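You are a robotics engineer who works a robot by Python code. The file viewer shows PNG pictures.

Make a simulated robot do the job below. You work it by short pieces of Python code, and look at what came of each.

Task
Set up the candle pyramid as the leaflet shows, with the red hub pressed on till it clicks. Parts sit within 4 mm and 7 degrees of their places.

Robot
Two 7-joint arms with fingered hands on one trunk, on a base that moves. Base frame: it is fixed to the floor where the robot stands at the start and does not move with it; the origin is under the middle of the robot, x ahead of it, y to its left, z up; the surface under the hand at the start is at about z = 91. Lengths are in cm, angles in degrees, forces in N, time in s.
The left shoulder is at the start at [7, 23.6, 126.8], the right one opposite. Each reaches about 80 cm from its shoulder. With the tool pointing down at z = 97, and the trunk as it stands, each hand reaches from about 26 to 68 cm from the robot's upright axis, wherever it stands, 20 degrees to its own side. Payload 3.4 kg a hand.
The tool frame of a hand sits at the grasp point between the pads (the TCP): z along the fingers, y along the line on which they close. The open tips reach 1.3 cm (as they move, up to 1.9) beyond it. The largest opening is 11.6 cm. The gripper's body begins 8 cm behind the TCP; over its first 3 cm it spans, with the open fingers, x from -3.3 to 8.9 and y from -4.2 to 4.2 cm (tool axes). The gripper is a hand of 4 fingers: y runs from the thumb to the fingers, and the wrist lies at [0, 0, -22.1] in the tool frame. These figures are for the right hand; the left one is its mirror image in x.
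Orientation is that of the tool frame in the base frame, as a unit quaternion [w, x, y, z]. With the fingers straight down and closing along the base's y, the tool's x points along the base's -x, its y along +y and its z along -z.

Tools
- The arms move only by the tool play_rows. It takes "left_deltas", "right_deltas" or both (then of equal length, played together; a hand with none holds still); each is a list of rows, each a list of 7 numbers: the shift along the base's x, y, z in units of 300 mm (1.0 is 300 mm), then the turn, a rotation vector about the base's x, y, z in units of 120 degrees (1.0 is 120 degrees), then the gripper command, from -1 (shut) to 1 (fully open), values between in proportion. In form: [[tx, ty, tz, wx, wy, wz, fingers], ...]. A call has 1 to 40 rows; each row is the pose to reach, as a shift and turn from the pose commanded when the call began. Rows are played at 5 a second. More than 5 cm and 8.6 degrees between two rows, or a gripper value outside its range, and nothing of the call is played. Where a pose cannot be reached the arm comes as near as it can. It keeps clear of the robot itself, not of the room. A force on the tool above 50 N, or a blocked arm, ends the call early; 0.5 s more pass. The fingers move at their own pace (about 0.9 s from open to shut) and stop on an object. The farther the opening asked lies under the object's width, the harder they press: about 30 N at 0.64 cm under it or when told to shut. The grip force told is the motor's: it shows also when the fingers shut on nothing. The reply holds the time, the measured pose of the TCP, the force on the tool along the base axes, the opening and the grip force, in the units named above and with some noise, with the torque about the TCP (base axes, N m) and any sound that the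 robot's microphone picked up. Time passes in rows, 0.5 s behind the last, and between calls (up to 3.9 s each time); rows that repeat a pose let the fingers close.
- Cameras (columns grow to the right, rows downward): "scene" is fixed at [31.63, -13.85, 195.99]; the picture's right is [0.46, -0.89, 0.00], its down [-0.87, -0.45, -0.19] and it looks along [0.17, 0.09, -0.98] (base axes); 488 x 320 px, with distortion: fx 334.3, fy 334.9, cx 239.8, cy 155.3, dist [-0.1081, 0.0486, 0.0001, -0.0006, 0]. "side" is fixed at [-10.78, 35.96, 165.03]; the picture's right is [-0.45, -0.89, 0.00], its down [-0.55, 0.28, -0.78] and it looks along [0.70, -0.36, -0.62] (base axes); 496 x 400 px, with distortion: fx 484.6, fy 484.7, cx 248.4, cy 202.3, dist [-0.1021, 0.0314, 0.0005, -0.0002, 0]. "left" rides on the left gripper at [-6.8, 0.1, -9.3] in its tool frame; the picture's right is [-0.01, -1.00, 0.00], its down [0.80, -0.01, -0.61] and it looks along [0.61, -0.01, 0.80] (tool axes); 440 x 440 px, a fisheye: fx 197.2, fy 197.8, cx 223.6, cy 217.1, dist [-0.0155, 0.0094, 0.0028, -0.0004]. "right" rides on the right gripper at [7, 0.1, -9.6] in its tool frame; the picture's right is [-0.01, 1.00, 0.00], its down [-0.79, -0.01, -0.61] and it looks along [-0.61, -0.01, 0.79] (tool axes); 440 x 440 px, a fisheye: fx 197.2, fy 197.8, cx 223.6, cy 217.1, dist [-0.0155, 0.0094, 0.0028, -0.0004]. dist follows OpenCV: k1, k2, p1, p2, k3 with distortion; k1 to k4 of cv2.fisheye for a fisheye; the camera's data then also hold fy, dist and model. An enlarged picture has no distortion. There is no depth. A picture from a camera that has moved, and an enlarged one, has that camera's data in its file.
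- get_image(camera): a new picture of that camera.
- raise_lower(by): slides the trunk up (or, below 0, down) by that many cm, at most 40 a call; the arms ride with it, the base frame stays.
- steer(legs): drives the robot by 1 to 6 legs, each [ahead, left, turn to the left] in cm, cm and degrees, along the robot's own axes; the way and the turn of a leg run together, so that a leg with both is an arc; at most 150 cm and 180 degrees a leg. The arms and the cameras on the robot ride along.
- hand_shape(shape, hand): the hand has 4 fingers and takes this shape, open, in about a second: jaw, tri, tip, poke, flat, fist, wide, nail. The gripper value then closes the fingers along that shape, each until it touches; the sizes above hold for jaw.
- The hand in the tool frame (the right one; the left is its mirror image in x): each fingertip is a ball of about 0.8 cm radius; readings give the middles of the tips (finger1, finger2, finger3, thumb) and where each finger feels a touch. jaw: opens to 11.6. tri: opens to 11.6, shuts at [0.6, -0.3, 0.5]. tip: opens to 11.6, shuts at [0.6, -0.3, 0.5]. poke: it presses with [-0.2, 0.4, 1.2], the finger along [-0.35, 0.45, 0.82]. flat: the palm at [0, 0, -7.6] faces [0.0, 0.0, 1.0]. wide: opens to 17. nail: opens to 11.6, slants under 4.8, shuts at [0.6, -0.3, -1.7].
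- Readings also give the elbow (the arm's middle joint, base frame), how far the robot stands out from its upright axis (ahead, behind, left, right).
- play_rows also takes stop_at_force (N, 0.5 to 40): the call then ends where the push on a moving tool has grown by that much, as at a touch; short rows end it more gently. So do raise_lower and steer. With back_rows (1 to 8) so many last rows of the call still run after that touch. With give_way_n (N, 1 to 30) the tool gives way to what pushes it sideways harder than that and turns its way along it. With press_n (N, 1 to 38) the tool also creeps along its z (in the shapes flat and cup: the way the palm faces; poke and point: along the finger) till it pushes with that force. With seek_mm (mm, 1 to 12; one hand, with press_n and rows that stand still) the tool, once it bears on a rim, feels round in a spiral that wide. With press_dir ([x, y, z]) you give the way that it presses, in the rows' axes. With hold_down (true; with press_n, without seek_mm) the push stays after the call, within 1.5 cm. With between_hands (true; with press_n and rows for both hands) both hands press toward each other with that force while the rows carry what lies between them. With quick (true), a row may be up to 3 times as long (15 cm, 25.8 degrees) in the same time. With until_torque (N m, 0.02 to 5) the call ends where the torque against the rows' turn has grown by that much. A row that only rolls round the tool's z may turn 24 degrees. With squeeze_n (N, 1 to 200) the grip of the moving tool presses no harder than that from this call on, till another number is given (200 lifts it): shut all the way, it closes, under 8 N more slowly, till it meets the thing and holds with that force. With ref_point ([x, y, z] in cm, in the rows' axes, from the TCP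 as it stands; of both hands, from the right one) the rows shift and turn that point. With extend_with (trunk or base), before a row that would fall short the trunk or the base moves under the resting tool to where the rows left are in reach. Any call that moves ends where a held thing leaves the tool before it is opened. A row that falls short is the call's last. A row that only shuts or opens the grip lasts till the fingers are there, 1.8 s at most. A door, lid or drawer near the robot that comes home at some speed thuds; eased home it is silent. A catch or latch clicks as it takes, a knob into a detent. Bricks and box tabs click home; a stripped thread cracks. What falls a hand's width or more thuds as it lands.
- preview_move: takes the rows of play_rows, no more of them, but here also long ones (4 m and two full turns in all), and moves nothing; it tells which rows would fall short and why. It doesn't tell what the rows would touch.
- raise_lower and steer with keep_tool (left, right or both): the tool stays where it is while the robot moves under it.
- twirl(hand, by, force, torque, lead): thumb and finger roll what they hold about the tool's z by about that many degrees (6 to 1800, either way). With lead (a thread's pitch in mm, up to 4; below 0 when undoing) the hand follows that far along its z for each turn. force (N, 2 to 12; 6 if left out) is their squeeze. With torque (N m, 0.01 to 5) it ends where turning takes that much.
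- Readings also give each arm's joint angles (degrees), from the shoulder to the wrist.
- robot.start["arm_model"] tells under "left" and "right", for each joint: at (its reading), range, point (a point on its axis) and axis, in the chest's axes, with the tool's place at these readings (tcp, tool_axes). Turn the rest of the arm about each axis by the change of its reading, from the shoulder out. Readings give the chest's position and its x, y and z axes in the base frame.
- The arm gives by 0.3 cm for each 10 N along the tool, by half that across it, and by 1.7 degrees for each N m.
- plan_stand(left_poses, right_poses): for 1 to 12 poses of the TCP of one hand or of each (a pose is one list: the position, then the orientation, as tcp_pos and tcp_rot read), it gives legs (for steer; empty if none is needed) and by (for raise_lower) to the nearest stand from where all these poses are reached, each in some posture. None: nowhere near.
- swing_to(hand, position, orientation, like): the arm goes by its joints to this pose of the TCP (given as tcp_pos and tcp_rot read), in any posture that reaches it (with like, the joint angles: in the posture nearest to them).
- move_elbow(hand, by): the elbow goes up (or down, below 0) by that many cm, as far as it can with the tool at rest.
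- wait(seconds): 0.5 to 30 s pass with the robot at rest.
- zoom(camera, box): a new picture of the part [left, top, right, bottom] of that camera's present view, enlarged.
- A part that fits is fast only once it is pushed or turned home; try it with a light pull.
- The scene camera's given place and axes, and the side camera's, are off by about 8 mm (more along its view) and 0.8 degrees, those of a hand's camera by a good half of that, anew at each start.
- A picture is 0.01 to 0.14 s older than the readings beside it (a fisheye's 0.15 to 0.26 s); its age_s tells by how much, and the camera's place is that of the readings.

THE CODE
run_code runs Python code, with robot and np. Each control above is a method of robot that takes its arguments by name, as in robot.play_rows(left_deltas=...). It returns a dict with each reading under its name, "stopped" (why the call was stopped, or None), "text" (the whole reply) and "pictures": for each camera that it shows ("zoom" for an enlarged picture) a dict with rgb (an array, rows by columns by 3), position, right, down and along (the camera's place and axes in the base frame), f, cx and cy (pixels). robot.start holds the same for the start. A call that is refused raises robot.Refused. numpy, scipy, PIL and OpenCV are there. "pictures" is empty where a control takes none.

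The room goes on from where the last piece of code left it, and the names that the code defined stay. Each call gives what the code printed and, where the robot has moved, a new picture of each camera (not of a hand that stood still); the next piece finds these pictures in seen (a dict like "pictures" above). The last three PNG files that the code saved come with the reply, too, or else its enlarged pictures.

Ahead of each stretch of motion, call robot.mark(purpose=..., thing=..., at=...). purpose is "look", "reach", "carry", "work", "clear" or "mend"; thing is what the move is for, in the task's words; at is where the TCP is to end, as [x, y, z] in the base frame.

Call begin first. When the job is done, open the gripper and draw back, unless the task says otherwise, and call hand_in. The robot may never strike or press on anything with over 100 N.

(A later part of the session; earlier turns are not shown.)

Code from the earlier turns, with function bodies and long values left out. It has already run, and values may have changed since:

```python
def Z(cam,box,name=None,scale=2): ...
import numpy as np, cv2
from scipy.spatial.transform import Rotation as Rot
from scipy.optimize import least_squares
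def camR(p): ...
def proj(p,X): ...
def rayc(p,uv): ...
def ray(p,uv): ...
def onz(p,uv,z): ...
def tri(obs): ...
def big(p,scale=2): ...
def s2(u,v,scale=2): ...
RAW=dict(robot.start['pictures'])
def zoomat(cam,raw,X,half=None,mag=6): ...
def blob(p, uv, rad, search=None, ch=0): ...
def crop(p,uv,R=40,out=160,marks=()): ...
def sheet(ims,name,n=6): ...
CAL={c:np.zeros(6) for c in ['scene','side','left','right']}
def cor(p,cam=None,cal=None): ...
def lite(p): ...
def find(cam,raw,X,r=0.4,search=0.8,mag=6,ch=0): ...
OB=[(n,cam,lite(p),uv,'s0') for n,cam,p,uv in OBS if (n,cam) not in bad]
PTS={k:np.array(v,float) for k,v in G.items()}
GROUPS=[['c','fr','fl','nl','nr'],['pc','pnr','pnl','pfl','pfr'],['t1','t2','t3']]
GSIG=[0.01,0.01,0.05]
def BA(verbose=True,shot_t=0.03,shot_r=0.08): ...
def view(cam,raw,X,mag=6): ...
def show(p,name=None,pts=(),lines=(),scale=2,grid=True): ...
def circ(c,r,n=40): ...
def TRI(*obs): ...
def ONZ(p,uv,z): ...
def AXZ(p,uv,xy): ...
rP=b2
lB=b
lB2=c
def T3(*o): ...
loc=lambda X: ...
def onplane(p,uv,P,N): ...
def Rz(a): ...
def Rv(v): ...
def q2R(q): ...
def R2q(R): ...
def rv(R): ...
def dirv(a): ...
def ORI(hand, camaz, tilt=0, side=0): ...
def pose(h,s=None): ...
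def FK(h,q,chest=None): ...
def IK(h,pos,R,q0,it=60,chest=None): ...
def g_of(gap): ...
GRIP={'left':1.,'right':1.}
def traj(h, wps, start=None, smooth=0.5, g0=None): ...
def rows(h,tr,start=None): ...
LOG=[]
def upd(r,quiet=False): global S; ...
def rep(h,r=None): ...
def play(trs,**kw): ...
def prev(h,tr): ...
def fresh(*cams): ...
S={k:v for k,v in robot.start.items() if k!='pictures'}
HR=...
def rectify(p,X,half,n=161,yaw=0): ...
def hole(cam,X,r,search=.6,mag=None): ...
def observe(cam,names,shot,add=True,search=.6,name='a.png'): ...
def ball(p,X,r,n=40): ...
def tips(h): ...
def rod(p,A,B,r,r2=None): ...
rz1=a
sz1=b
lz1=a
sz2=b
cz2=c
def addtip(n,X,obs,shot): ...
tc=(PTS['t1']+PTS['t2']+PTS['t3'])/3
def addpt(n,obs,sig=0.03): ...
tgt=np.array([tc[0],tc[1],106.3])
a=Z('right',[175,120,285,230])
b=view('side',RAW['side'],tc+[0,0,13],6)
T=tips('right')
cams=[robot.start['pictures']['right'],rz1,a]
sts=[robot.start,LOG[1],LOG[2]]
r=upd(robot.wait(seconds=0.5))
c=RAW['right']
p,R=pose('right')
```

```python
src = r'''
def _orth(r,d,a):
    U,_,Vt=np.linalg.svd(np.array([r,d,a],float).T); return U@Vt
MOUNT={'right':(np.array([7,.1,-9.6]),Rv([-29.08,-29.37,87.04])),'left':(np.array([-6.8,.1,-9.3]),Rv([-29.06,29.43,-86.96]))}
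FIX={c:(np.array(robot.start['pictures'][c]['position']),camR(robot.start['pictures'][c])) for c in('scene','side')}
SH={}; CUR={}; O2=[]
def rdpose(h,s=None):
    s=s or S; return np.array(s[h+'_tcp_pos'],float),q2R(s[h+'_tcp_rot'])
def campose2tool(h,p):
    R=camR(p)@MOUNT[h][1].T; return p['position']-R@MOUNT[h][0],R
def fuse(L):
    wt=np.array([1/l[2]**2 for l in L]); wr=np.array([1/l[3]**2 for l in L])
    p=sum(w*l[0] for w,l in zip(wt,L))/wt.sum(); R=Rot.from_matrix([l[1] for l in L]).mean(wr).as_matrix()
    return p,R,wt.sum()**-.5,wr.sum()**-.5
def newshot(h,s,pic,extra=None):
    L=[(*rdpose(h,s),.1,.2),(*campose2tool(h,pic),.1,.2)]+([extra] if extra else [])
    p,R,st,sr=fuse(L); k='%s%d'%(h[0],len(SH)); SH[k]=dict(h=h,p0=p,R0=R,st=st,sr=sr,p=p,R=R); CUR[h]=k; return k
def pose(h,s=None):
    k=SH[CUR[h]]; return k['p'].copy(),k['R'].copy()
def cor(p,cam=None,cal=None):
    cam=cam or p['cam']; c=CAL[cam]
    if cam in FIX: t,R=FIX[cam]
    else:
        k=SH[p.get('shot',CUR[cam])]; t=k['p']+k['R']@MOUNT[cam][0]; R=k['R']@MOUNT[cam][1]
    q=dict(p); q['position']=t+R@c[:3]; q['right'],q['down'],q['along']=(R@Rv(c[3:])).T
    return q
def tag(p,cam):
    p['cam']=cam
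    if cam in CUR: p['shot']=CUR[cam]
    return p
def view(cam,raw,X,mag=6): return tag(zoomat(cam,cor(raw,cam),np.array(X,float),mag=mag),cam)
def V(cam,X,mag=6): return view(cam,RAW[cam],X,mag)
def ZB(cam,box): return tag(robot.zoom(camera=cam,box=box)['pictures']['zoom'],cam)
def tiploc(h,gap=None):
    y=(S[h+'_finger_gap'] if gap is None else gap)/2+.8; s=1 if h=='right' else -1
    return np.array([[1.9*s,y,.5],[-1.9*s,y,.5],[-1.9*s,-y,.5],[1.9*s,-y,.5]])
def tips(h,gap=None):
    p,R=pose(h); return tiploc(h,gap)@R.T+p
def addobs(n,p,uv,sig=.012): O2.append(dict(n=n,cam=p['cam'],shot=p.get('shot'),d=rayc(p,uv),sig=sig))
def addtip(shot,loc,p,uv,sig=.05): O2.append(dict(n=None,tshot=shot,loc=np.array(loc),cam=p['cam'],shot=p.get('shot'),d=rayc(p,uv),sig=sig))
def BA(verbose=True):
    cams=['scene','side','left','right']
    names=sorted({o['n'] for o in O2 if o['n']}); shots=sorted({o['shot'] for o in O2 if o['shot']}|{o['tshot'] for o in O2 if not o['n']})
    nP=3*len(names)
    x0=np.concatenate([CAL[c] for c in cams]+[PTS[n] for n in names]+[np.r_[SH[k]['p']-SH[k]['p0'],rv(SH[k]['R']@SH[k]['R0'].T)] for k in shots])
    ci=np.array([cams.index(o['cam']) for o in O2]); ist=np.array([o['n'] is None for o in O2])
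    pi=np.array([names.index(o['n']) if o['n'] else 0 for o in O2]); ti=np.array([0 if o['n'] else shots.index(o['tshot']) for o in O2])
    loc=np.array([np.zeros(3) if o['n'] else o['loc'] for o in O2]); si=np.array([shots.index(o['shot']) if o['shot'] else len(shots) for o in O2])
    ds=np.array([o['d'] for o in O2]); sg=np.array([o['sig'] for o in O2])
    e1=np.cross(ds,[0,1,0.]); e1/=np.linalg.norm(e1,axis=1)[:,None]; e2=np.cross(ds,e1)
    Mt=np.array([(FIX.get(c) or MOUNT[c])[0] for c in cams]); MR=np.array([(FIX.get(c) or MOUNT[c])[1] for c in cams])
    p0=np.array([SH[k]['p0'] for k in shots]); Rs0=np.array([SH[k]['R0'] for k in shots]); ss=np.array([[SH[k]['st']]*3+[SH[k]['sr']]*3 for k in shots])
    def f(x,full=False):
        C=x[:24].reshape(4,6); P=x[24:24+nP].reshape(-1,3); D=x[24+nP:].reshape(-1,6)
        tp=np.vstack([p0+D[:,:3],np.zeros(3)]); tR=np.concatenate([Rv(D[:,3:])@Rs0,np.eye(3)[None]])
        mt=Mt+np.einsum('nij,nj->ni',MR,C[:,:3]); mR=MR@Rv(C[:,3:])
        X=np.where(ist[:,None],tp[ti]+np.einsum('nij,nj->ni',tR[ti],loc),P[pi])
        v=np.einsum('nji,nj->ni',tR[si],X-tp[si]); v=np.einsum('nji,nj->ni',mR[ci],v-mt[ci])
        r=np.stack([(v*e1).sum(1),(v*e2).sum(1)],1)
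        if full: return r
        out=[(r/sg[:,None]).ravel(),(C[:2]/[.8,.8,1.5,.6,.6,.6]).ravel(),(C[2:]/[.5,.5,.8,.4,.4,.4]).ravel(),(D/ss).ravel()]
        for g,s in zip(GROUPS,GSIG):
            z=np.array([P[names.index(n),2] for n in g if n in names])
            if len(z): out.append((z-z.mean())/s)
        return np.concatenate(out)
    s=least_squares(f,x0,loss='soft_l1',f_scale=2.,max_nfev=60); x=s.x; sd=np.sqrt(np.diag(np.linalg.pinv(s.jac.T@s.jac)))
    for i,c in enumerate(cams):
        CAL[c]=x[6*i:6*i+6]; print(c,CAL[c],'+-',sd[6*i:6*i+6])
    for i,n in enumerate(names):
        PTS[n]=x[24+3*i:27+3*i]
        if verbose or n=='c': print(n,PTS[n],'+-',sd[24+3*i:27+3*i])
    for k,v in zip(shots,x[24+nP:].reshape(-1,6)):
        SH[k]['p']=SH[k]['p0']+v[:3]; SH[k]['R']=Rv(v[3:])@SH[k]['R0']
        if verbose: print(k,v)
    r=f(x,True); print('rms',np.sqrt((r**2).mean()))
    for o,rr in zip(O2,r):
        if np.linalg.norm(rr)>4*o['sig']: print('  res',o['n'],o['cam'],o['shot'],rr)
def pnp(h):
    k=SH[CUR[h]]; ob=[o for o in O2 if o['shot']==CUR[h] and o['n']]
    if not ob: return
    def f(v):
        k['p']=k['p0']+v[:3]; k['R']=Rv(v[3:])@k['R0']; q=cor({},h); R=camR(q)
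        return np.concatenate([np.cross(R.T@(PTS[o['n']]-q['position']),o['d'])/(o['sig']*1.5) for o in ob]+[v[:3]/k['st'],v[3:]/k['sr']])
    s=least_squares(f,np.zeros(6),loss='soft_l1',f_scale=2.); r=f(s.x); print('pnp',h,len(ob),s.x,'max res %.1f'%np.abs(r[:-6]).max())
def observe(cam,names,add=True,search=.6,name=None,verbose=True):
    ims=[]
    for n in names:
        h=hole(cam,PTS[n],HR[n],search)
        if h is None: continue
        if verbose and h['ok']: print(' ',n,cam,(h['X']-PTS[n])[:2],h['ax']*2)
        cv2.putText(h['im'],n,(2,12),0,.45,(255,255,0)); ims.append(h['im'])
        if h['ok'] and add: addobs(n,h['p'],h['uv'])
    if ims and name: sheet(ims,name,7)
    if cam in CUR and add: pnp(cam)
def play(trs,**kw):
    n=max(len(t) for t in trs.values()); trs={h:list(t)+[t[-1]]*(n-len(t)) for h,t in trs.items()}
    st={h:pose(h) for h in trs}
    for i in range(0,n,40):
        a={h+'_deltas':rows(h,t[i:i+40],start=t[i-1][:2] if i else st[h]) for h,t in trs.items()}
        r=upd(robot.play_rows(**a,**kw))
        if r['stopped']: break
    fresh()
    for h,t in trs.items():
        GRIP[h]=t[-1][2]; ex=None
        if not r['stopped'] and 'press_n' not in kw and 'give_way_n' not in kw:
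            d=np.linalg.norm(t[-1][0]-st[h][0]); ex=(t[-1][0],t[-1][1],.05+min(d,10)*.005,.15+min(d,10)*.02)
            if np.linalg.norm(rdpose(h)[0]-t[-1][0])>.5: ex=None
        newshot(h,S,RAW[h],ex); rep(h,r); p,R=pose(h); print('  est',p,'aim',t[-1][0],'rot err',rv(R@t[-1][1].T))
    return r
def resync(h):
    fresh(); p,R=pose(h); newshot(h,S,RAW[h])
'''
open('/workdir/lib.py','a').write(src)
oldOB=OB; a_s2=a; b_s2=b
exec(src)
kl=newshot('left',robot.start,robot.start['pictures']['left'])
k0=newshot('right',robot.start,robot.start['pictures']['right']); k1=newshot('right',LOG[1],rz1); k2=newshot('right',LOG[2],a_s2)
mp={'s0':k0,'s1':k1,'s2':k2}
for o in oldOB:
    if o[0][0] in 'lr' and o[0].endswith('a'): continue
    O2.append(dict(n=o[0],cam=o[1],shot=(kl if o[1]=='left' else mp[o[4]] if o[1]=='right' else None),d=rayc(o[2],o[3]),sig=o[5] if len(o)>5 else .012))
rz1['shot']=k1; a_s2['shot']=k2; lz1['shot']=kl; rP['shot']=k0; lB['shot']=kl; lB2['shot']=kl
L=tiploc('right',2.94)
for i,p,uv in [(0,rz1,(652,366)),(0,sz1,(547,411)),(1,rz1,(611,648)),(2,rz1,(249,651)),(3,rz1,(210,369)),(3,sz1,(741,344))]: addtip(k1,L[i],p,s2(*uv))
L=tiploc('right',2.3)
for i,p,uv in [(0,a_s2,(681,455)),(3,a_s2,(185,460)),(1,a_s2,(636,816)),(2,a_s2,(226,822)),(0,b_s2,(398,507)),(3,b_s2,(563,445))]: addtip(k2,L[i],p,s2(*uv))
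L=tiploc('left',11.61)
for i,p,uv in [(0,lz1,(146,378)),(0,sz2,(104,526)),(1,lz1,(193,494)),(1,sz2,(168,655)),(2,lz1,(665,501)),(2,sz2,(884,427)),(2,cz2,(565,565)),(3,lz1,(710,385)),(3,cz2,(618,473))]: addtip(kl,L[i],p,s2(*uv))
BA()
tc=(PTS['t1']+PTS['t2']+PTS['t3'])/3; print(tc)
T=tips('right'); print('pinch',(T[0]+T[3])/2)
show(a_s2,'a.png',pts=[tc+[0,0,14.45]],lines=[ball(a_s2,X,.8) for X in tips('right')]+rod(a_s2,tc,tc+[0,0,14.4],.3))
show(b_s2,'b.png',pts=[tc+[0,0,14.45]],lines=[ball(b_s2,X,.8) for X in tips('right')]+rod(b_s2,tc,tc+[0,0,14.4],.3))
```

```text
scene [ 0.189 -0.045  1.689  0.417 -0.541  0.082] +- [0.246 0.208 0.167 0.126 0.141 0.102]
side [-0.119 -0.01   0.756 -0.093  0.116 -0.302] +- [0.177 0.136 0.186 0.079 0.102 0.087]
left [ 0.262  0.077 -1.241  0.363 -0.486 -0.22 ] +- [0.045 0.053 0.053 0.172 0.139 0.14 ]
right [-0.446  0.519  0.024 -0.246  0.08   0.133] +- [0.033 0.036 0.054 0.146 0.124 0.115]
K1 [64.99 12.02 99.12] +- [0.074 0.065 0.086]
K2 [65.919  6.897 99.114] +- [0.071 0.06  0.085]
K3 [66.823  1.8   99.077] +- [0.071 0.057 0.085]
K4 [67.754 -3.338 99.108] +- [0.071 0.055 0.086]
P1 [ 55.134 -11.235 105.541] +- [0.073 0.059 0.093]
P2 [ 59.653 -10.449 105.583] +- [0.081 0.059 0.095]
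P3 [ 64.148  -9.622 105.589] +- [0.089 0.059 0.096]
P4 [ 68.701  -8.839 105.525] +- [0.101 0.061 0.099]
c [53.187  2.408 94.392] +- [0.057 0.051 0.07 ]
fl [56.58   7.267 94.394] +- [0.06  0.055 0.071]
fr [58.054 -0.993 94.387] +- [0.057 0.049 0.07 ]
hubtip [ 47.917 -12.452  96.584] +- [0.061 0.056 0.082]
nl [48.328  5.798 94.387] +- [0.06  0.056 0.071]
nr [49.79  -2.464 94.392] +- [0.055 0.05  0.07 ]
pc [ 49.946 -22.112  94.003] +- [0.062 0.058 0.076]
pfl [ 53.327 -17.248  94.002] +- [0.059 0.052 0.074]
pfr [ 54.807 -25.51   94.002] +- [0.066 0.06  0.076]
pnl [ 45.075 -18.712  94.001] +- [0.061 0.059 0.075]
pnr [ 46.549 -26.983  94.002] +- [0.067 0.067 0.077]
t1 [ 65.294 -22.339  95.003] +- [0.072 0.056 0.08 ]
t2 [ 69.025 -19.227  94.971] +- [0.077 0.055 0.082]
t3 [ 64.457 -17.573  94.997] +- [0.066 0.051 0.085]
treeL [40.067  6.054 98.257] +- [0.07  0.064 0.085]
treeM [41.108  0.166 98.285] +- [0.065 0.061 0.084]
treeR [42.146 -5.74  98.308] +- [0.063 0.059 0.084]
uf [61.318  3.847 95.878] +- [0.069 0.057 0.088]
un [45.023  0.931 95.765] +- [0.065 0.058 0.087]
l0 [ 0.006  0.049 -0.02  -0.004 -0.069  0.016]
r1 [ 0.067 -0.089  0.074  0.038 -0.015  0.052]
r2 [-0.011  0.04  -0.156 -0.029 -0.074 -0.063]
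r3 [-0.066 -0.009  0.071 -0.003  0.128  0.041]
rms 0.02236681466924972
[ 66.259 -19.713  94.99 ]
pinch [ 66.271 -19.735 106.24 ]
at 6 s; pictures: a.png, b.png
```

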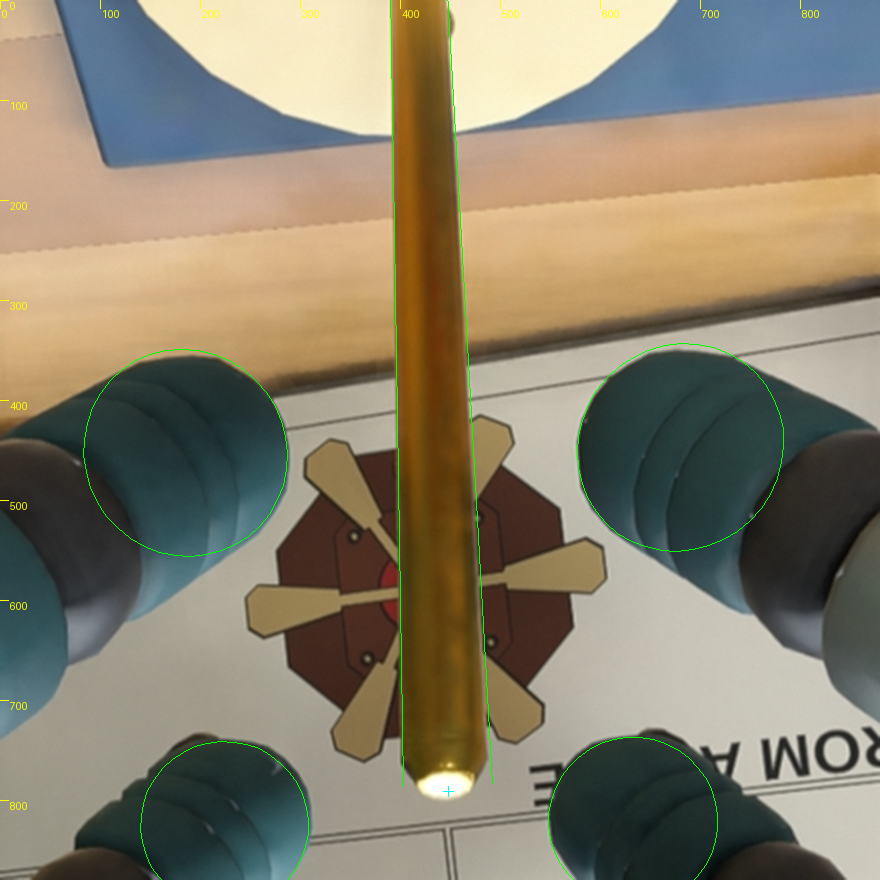

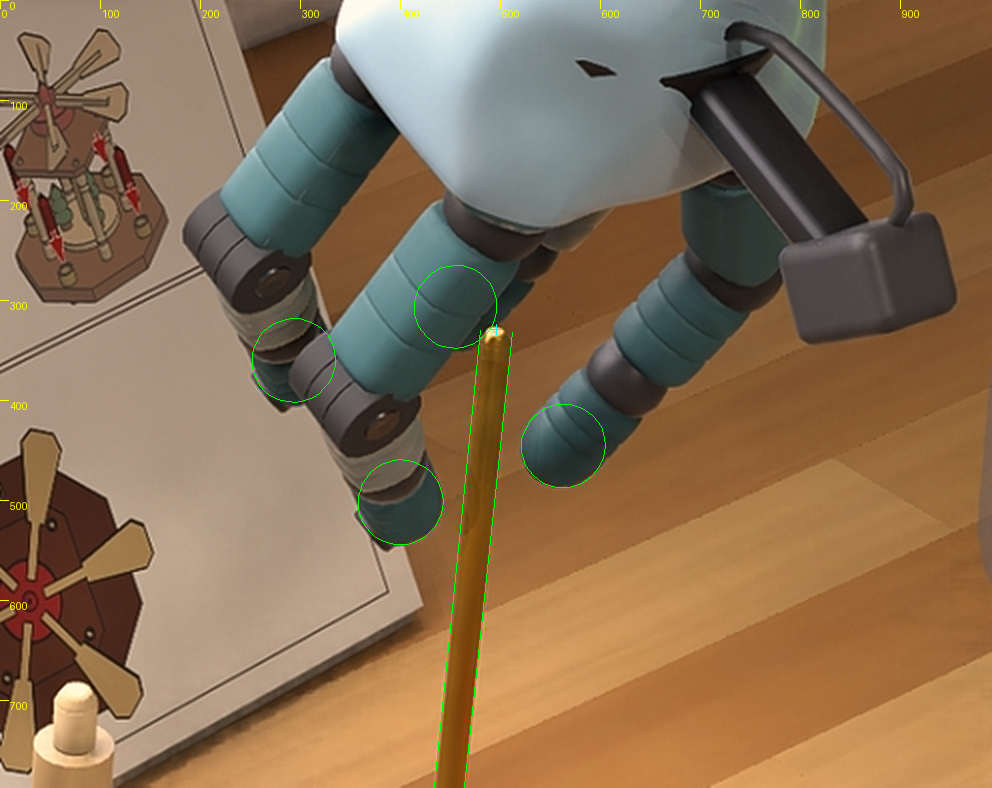

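```python
src = r'''
def hold(h,g,n=3):
    p,R=pose(h); return [(p,R,g)]*n
def grip(h,g,n=3,**kw):
    k=CUR[h]; r=upd(robot.play_rows(**{h+'_deltas':[[0,0,0,0,0,0,g]]*n},**kw)); GRIP[h]=g; fresh(); rep(h,r)
    o=SH[k]; k2='%s%d'%(h[0],len(SH)); SH[k2]=dict(h=h,p0=o['p'].copy(),R0=o['R'].copy(),st=.04,sr=.12,p=o['p'].copy(),R=o['R'].copy()); CUR[h]=k2
    return r
'''
open('/workdir/lib.py','a').write(src); exec(src)
r=grip('right',-1,2,squeeze_n=10); print(r['text'])
a=ZB('right',[175,60,285,230])
show(a,'a.png',pts=[tc+[0,0,14.45]]+[PTS[k] for k in ['t1','t3']],lines=rod(a,tc,tc+[0,0,14.4],.3))
b=V('side',tc+[0,0,9],4)
show(b,'b.png',pts=[tc+[0,0,14.45]]+[PTS[k] for k in ['t1','t2']],lines=rod(b,tc,tc+[0,0,14.4],.3))
```

```text
t 8.0 stopped: None
  tcp_pos [67.86, -19.44, 107.21];  tcp_rot [0.172, -0.04, 0.984, 0.007]
  contact_force [-0.5, -0.8, -0.3];  wrist_torque [-0.01, 0.0, -0.04];  finger_gap 0.09;  gripper_force 9.7
  fingertips [[1.86, 0.91, 0.55], [-1.92, 0.58, 0.47], [-1.9, -0.61, 0.45], [1.82, -0.81, 0.42]]
  joint angles [93.6, 27.1, -93.9, 58.5, -95.4, 71.9, 118.1]
  | left_mean force: [0.16, -0.06, 0.19]
  | right_mean force: [0.14, -0.1, 0.36]
  | right_touch: [[1.88, 0.42, 0.44], -, -, [1.89, -0.21, 0.46]]
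  | right joints allow a turn about the tool's z of: [50.0, -290.0]
time: 8.0
left_tcp_pos: [45.05, 19.97, 116.81]
left_tcp_rot: [-0.001, -0.001, 1.0, 0.0]
left_contact_force: [-0.5, 0.7, 0.1]
left_mean force: [0.16, -0.06, 0.19]
left_wrist_torque: [-0.01, 0.02, 0.04]
left_finger_gap: 11.61
left_gripper_force: 0.1
left_shape: jaw
left_fingertips: [[-1.86, 6.65, 0.51], [1.95, 6.61, 0.48], [1.91, -6.6, 0.49], [-1.89, -6.64, 0.47]]
left_joint angles: [103.4, 50.7, -84.5, 105.0, -77.5, 102.9, -33.7]
left_elbow: [26.0, 43.24, 131.75]
right_tcp_pos: [67.86, -19.44, 107.21]
right_tcp_rot: [0.172, -0.04, 0.984, 0.007]
right_contact_force: [-0.5, -0.8, -0.3]
right_mean force: [0.14, -0.1, 0.36]
right_wrist_torque: [-0.01, 0.0, -0.04]
right_finger_gap: 0.09
right_gripper_force: 9.7
right_shape: tri
right_fingertips: [[1.86, 0.91, 0.55], [-1.92, 0.58, 0.47], [-1.9, -0.61, 0.45], [1.82, -0.81, 0.42]]
right_touch: [[1.88, 0.42, 0.44], -, -, [1.89, -0.21, 0.46]]
right_joint angles: [93.6, 27.1, -93.9, 58.5, -95.4, 71.9, 118.1]
right_elbow: [32.72, -33.46, 128.08]
right joints allow a turn about the tool's z of: [50.0, -290.0]
trunk travel left (down, up): [-77.5, 16.5]
robot x, y, heading: [-0.52, -0.13, 0.3]
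stands out: [71.0, 26.3, 49.6, 40.0]
chest position: [0.55, 0.08, 126.85]
chest axes: [[1.0, 0.0, -0.0035], [0.0, 1.0, -0.0002], [0.0035, 0.0002, 1.0]]
at 8 s; pictures: scene, right, side, a.png, b.png
```

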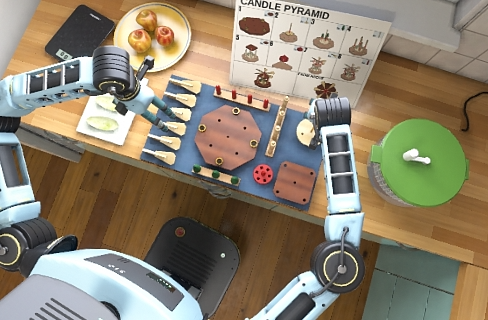

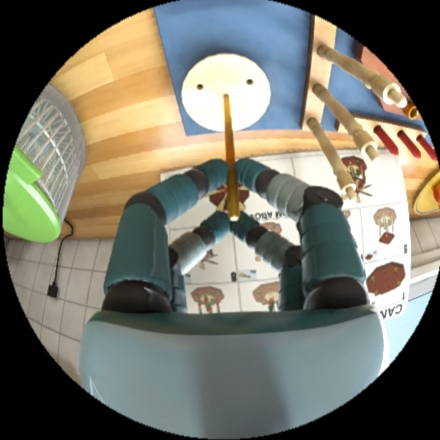

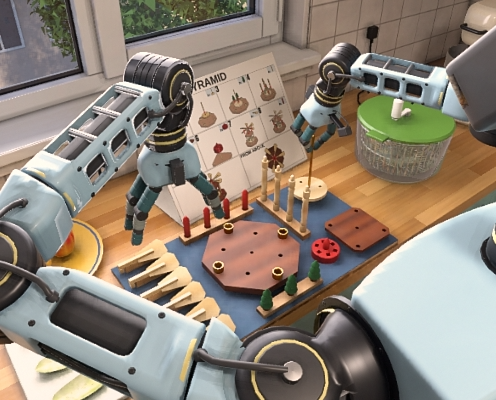

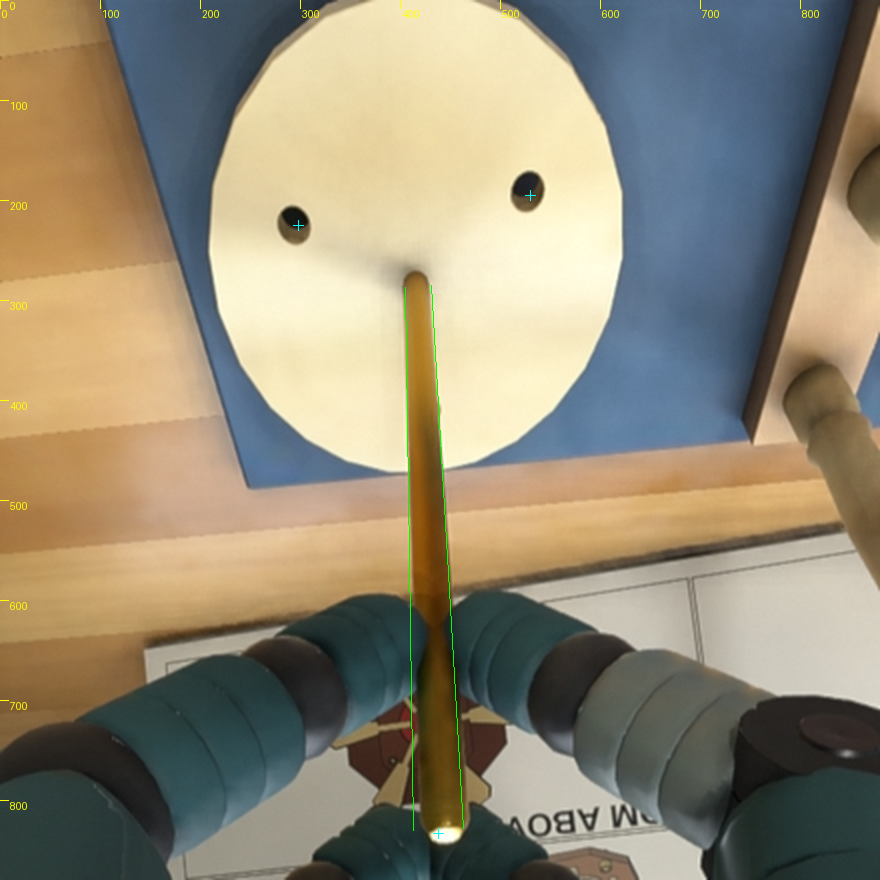

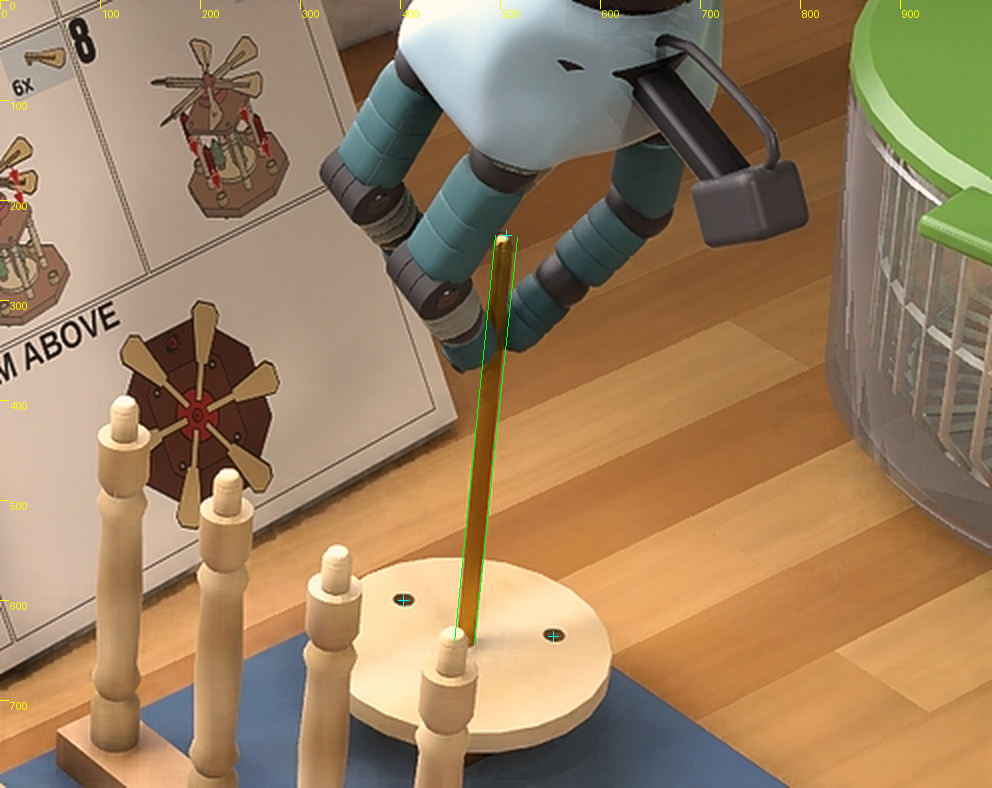

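```python
p,R=pose('right')
off=R.T@(tc-p)   # disc centre in the tool
def tool_for(X,R,off): return np.array(X,float)-R@off
R1=Rz(8)@R; R2=Rz(20)@R
C=PTS['c']
wps=[dict(p=tool_for(tc+[0,0,3.2],R,off),v=5),
     dict(p=tool_for([62,-19.7,100.8],R,off),v=12),
     dict(p=tool_for([50,-17.5,101.5],R1,off),R=R1,v=14),
     dict(p=tool_for([46.5,-10.5,101.5],Rz(14)@R,off),R=Rz(14)@R,v=14),
     dict(p=tool_for([52,0.5,100.5],R2,off),R=R2,v=12),
     dict(p=tool_for([C[0],C[1],98.1],R2,off),R=R2,v=5)]
tr=traj('right',wps,smooth=0.6)
D=np.array([a+B@off for a,B,g in tr])
print(len(tr),min(np.linalg.norm(D[:,:2]-PTS[k][:2],axis=1).min() for k in ['P1','P2','P3','P4']))
print(D[:8])
prev('right',tr)
robot.mark(purpose='carry',thing='turntable with spindle',at=list(tool_for([C[0],C[1],95.4],R2,off)))
r=play({'right':tr})
```

```text
25 7.109470263258212
[[ 66.259 -19.713  95.156]
 [ 66.259 -19.713  95.623]
 [ 66.259 -19.713  96.389]
 [ 66.135 -19.713  97.34 ]
 [ 65.426 -19.711  98.37 ]
 [ 64.067 -19.691  99.451]
 [ 61.978 -19.54  100.32 ]
 [ 59.599 -19.236 100.864]]
25 rows; every row is in reach
t 13.9 stopped: None
  tcp_pos [54.66, 3.12, 110.53];  tcp_rot [0.169, -0.212, 0.962, 0.038]
  contact_force [-0.4, 0.2, -0.3];  wrist_torque [0.01, 0.0, -0.01];  finger_gap 0.05;  gripper_force 10.0
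  fingertips [[1.86, 0.91, 0.55], [-1.92, 0.58, 0.47], [-1.9, -0.61, 0.45], [1.82, -0.81, 0.42]]
  joint angles [98.5, 13.9, -92.6, 83.2, -96.1, 76.2, 136.0]
  | right_touch: [[1.88, 0.3, 0.53], -, -, [1.97, -0.31, 0.4]]
  | right joints allow a turn about the tool's z of: [40.0, -300.0]
  est [ 54.732   3.123 110.479] aim [ 54.678   3.069 110.461] rot err [ 0.076 -0.211  0.028]
at 14 s; pictures: scene, right, side
```

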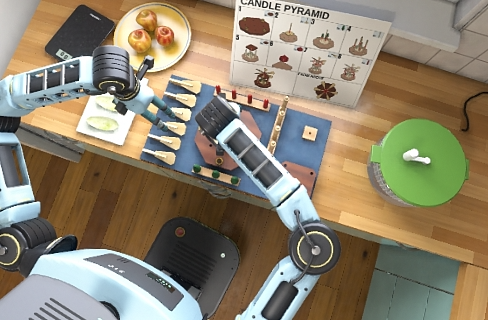

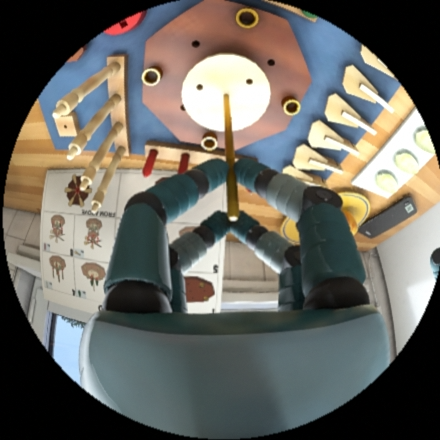

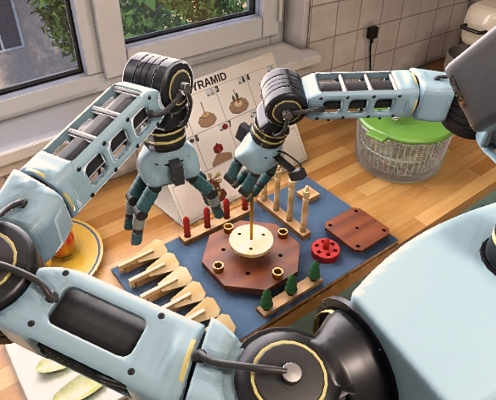

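```python
observe('right',['nl','nr','fl','fr'])
p,R=pose('right'); dc=p+R@off; print('disc pred',dc)
TH={}
for k,az in [('t1',-90),('t2',30),('t3',150)]:
    X=dc+2.81*dirv(az); ob=[]
    for cam in ['side','left','right','scene']:
        h=hole(cam,X,.335,.5)
        if h and h['ok']: ob.append((cor(h['p']),h['uv'])); print(k,cam,h['X']-X)
    if len(ob)>1: TH[k],res=tri(ob); print(k,TH[k],res)
d=np.mean(list(TH.values()),0); n=np.cross(TH['t2']-TH['t1'],TH['t3']-TH['t1']); n/=np.linalg.norm(n); print('disc',d,n,d-PTS['c'])
a=V('left',d+[0,0,-1],6); show(a,'a.png',pts=[PTS['c'],d],lines=rod(a,d-[0,0,2.8],d+[0,0,14.4],.3))
b=V('side',d+[0,0,5],4); show(b,'b.png',pts=[PTS['c'],d],lines=rod(b,d-[0,0,2.8],d+[0,0,14.4],.3))
c=ZB('right',[175,60,285,230]); show(c,'c.png',pts=[PTS['c'],d],lines=rod(c,d-[0,0,2.8],d+[0,0,14.4],.3))
```

```text
nl right [ 0.011 -0.112] [0.893 0.899]
  nr right [ 0.014 -0.147] [0.882 0.896]
pnp right 2 [-0.008  0.096 -0.034  0.114 -0.006 -0.012] max res 0.6
disc pred [53.28   2.599 98.076]
t1 side [ 0.153 -0.11   0.   ]
t1 right [ 0.071 -0.068  0.   ]
t1 [53.325 -0.274 98.176] [0.014 0.014]
t2 side [ 0.028 -0.059  0.   ]
t2 left [-0.151 -0.122  0.   ]
t2 [55.538  4.026 98.293] [0.021 0.021]
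t3 side [ 0.001 -0.153  0.   ]
t3 left [-0.134 -0.228  0.   ]
t3 right [-0.044 -0.137  0.   ]
t3 [50.752  3.86  98.185] [0.04  0.037 0.032]
disc [53.205  2.537 98.218] [-0.022 -0.016  1.   ] [0.018 0.129 3.826]
at 14 s; pictures: a.png, b.png, c.png
```

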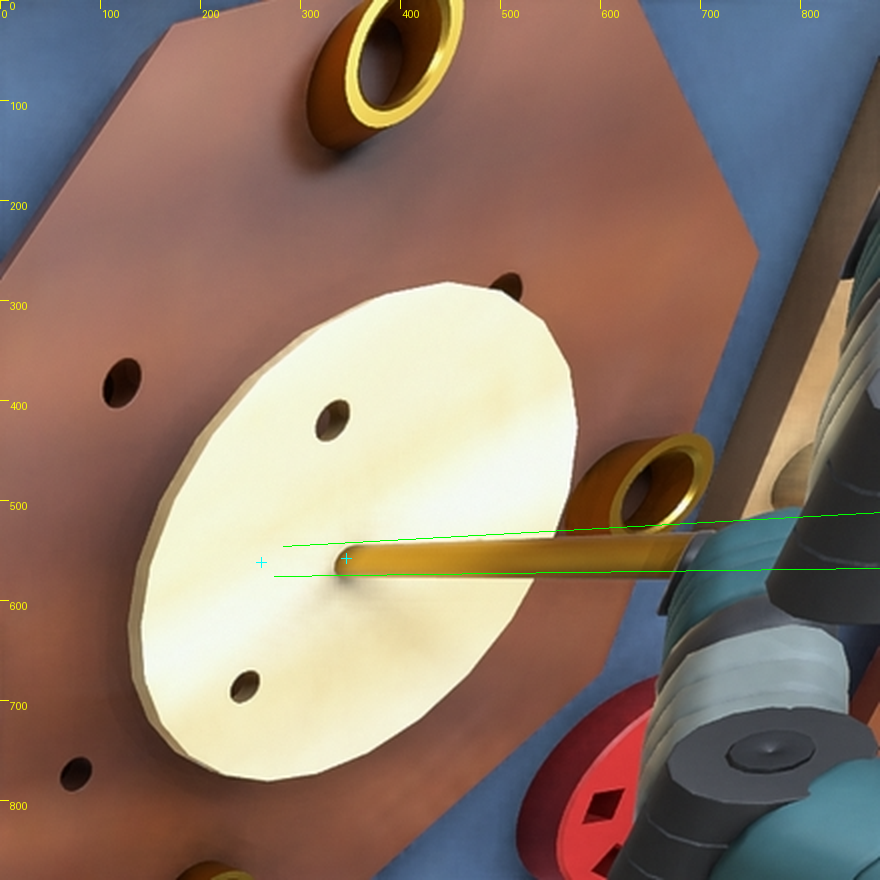

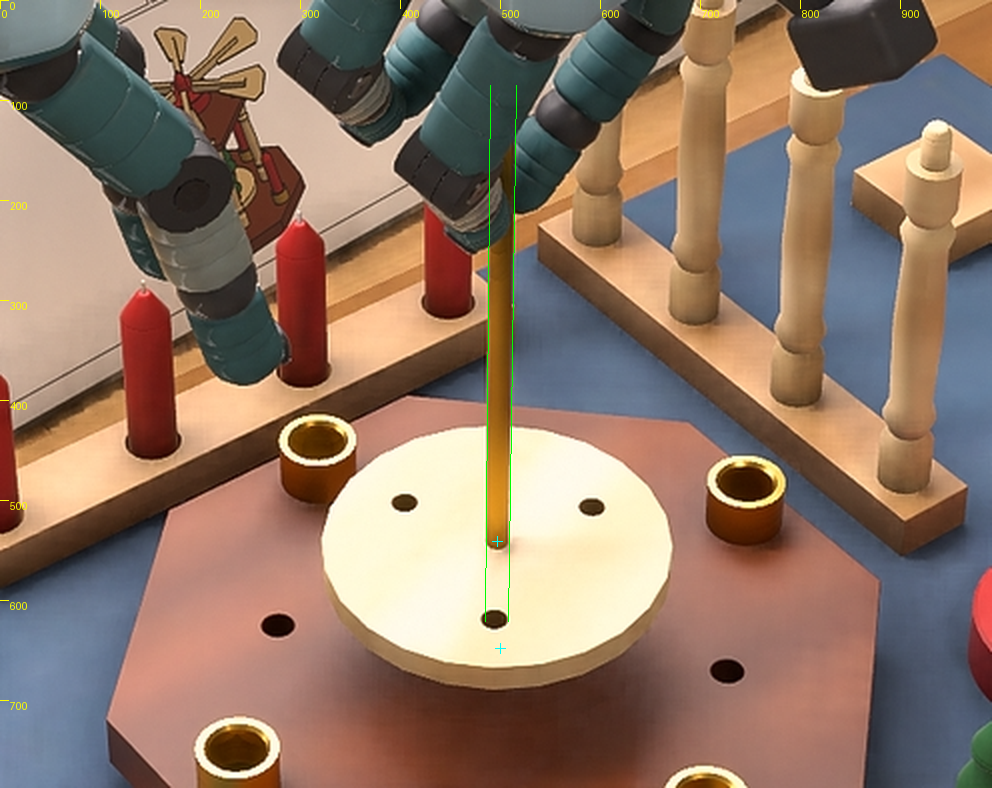

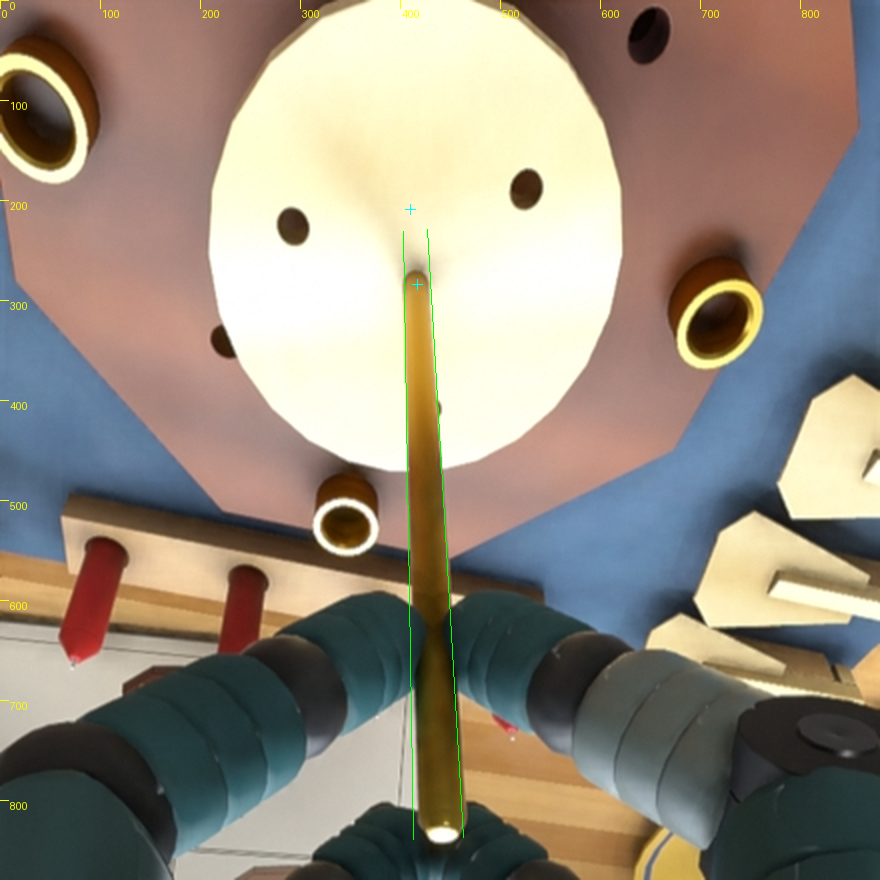

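```python
resync('left'); observe('left',['nl','fl'])
TH={}
for k,az in [('t1',-90),('t2',30),('t3',150)]:
    X=dc+2.81*dirv(az); ob=[]
    for cam in ['side','left','right']:
        h=hole(cam,X,.335,.5)
        if h and h['ok']: ob.append((cor(h['p']),h['uv']))
    TH[k],res=tri(ob); print(k,TH[k],res)
d=np.mean(list(TH.values()),0); print(d,d-PTS['c'])
p,R=pose('right'); dl=PTS['c']-d; dl[2]=0
tr=traj('right',[dict(p=p+dl+[0,0,-.6],v=2),dict(p=p+dl+[0,0,95.15-d[2]],v=1.1)],smooth=.2)
r=play({'right':tr},stop_at_force=3)
print('disc now',pose('right')[0]-p+d)
```

```text
nl left [0.007 0.016] [0.866 0.888]
  fl left [-0.019  0.   ] [0.875 0.892]
pnp left 2 [-0.     0.01   0.032 -0.017 -0.     0.029] max res 0.5
t1 [53.325 -0.274 98.176] [0.014 0.014]
t2 [55.572  4.034 98.243] [0.008 0.008]
t3 [50.775  3.871 98.139] [0.017 0.026 0.024]
[53.224  2.544 98.186] [0.037 0.135 3.794]
t 15.8 stopped: stopped in row 7 (right hand): the force on the tool changed by as much as was asked; the commanded pose now lies on the row's line, as far along as the tool got
  tcp_pos [54.8, 2.89, 109.31];  tcp_rot [0.169, -0.211, 0.962, 0.036]
  contact_force [-0.3, 0.3, 0.9];  wrist_torque [-0.02, 0.02, -0.04];  finger_gap 0.05;  gripper_force 9.9
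  fingertips [[1.86, 0.91, 0.55], [-1.92, 0.58, 0.47], [-1.9, -0.61, 0.45], [1.82, -0.81, 0.42]]
  joint angles [97.6, 14.5, -93.2, 83.9, -96.9, 75.3, 136.3]
  | right_touch: [[1.83, 0.29, 0.36], -, -, [1.92, -0.24, 0.42]]
  | right joints allow a turn about the tool's z of: [40.0, -300.0]
  | stopped in row 7 (right hand): the force on the tool changed by as much as was asked; the commanded pose now lies on the row's line, as far along as the tool got
  est [ 54.813   2.887 109.391] aim [ 54.687   3.084 107.408] rot err [-0.165 -0.02  -0.013]
disc now [53.312  2.211 97.132]
at 16 s; pictures: scene, right, side, 203_zoom.png, 204_zoom.png, 205_zoom.png
```

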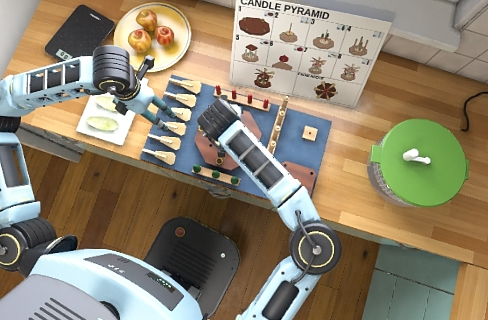

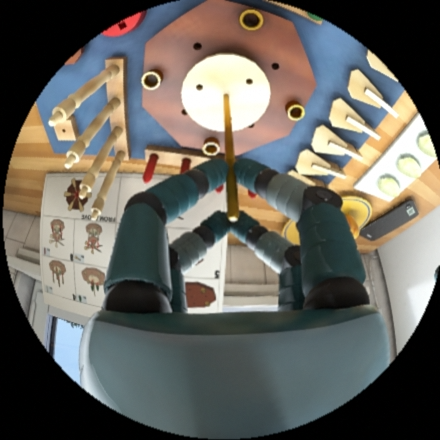

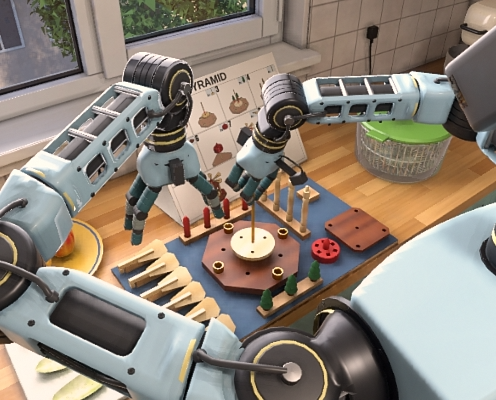

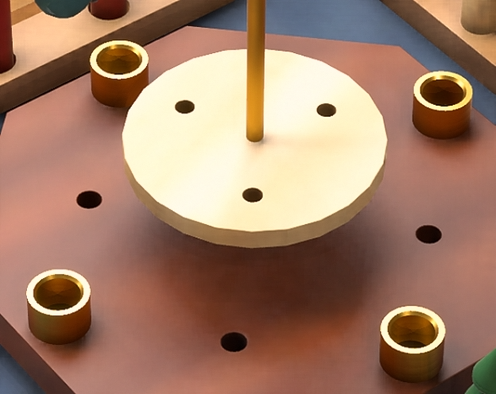

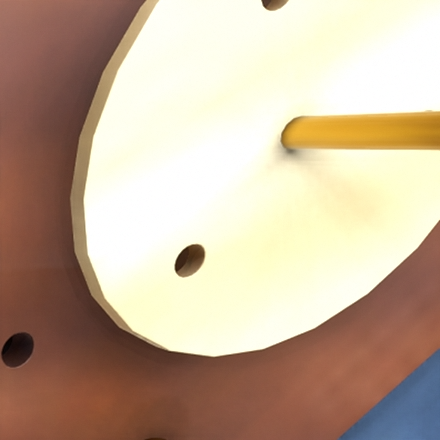

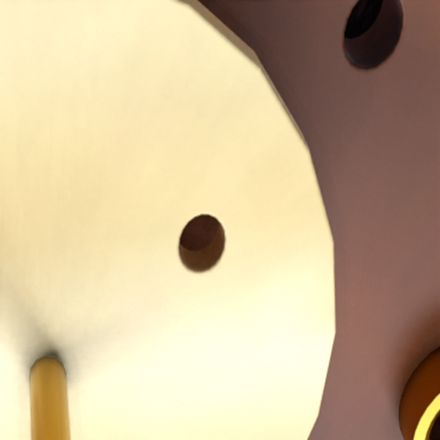

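```python
observe('right',['nl','nr','fl','fr'])
observe('side',['nl','nr','fl','fr'],add=False)
p,R=pose('right'); dc=p+R@off; print('disc pred',dc,p)
def disc(dc,azs=(-90,30,150),cams=('side','left','right','scene')):
    TH=[]
    for az in azs:
        X=dc+2.81*dirv(az); ob=[]
        for cam in cams:
            h=hole(cam,X,.335,.5)
            if h and h['ok']: ob.append((cor(h['p']),h['uv']))
        if len(ob)>1:
            Y,res=tri(ob); print(az,Y,res); TH.append(Y)
    return TH
TH=disc(dc); d=np.mean(TH,0); print(d,d-PTS['c'])
n=np.cross(TH[1]-TH[0],TH[2]-TH[0]); print(n/np.linalg.norm(n))
a=V('left',d+[0,0,3],4); show(a,'a.png',pts=[PTS['c'],d],lines=rod(a,d-[0,0,2.8],d+[0,0,14.4],.3))
b=V('side',d+[0,0,5],5); show(b,'b.png',pts=[PTS['c'],d],lines=rod(b,d-[0,0,2.8],d+[0,0,14.4],.3))
```

```text
nl right [ 0.131 -0.072] [0.889 0.894]
  nr right [ 0.125 -0.068] [0.881 0.892]
pnp right 2 [-0.102  0.053 -0.001  0.052  0.091  0.003] max res 0.3
  nl side [ 0.004 -0.007] [0.889 0.896]
  nr side [-0.002 -0.004] [0.903 0.906]
  fl side [0.002 0.005] [0.89  0.895]
disc pred [53.251  2.296 97.025] [ 54.711   2.94  109.39 ]
-90 [53.277 -0.606 97.194] [0.003 0.003]
30 [55.565  3.668 97.193] [0.003 0.003]
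150 [50.735  3.525 97.167] [0.01  0.018 0.013]
[53.192  2.196 97.185] [ 0.005 -0.213  2.792]
[-0.005  0.003  1.   ]
at 16 s; pictures: a.png, b.png
```

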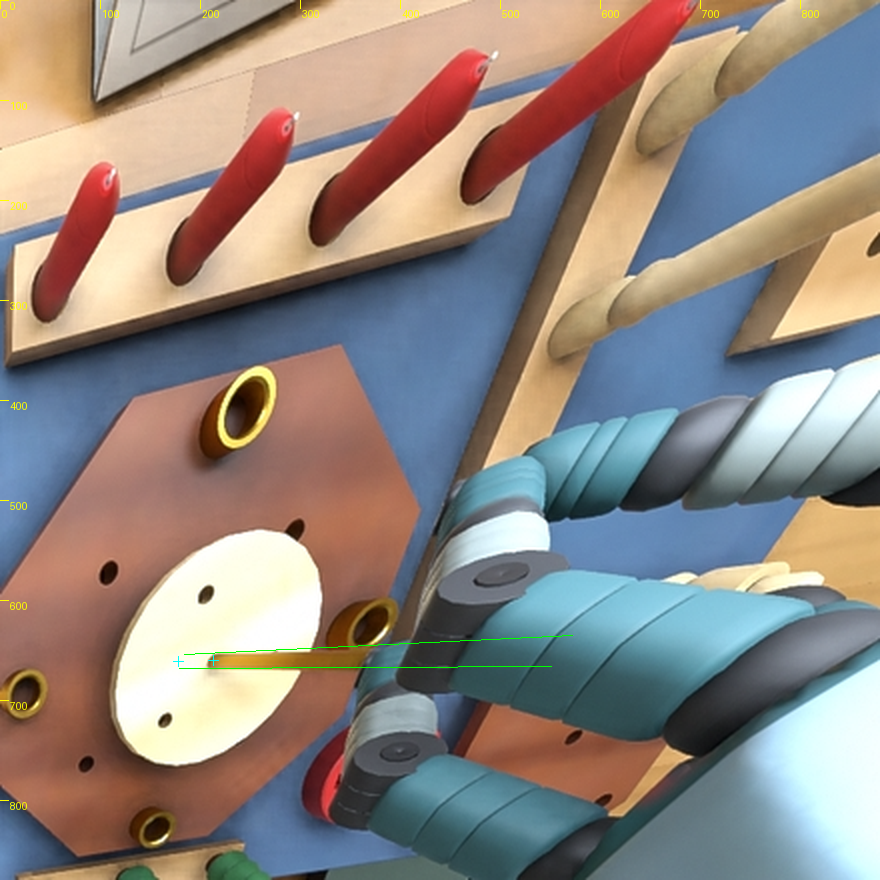

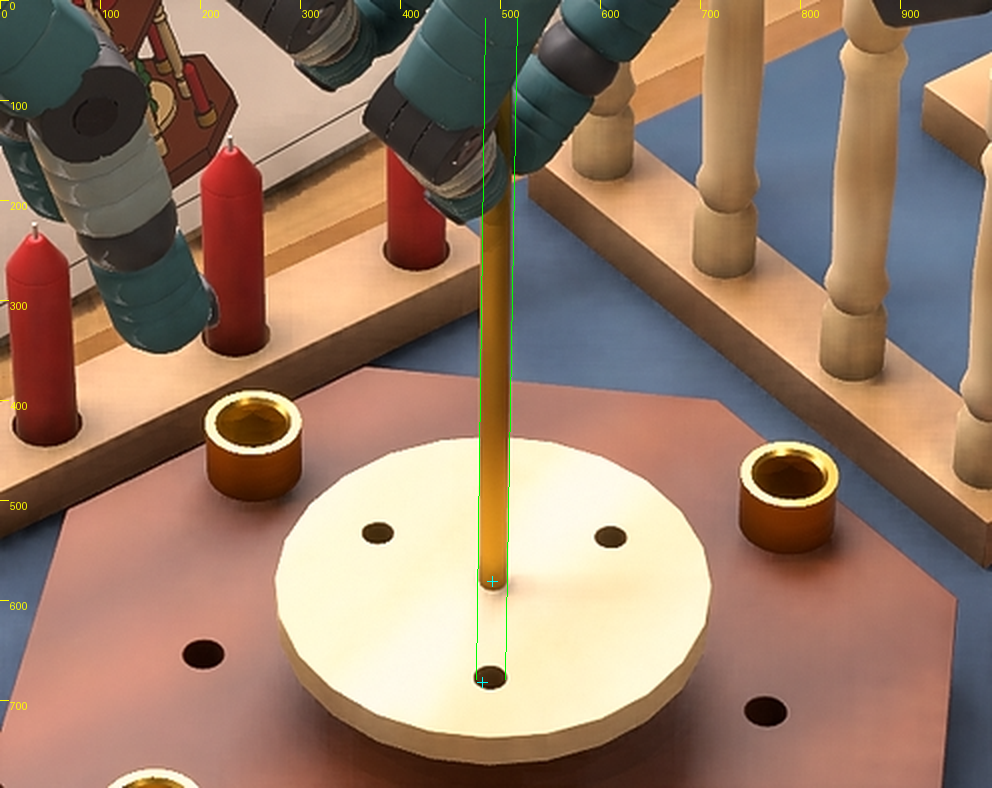

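```python
robot.mark(purpose='mend',thing='turntable with spindle',at=[54.7,3.15,107.4])
p,R=pose('right'); dl=PTS['c']-d; dl[2]=0
tr=traj('right',[dict(p=p+dl*.5+[0,0,.5],v=2),dict(p=p+dl+[0,0,.45],t=.2),dict(p=p+dl+[0,0,95.15-d[2]],v=1.1)],smooth=.2)
r=play({'right':tr},stop_at_force=3)
dc=pose('right')[0]-p+d; print('disc now',dc)
TH=disc(dc,cams=('side','left')); 
b=V('side',dc+[0,0,3],5); show(b,'b.png',pts=[PTS['c'],dc])
```

```text
t 18.9 stopped: stopped in row 13 (right hand): the force on the tool changed by as much as was asked; the commanded pose now lies on the row's line, as far along as the tool got
  tcp_pos [54.67, 3.13, 108.11];  tcp_rot [0.169, -0.211, 0.962, 0.036]
  contact_force [-0.2, -0.5, 1.6];  wrist_torque [-0.06, 0.0, -0.04];  finger_gap 0.05;  gripper_force 10.0
  fingertips [[1.9, 0.7, 0.44], [-1.92, 0.58, 0.47], [-1.9, -0.61, 0.45], [1.81, -0.77, 0.52]]
  joint angles [96.5, 14.1, -93.9, 83.7, -98.0, 74.3, 136.7]
  | right_touch: [[1.88, 0.22, 0.43], -, -, [1.89, -0.31, 0.33]]
  | right joints allow a turn about the tool's z of: [40.0, -300.0]
  | stopped in row 13 (right hand): the force on the tool changed by as much as was asked; the commanded pose now lies on the row's line, as far along as the tool got
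  est [ 54.716   3.15  108.194] aim [ 54.706   3.152 107.355] rot err [-0.087 -0.098  0.041]
disc now [53.197  2.406 95.989]
30 [55.58   3.889 95.962] [0.001 0.001]
150 [50.741  3.758 95.965] [0.005 0.005]
at 19 s; pictures: scene, right, side, b.png
```

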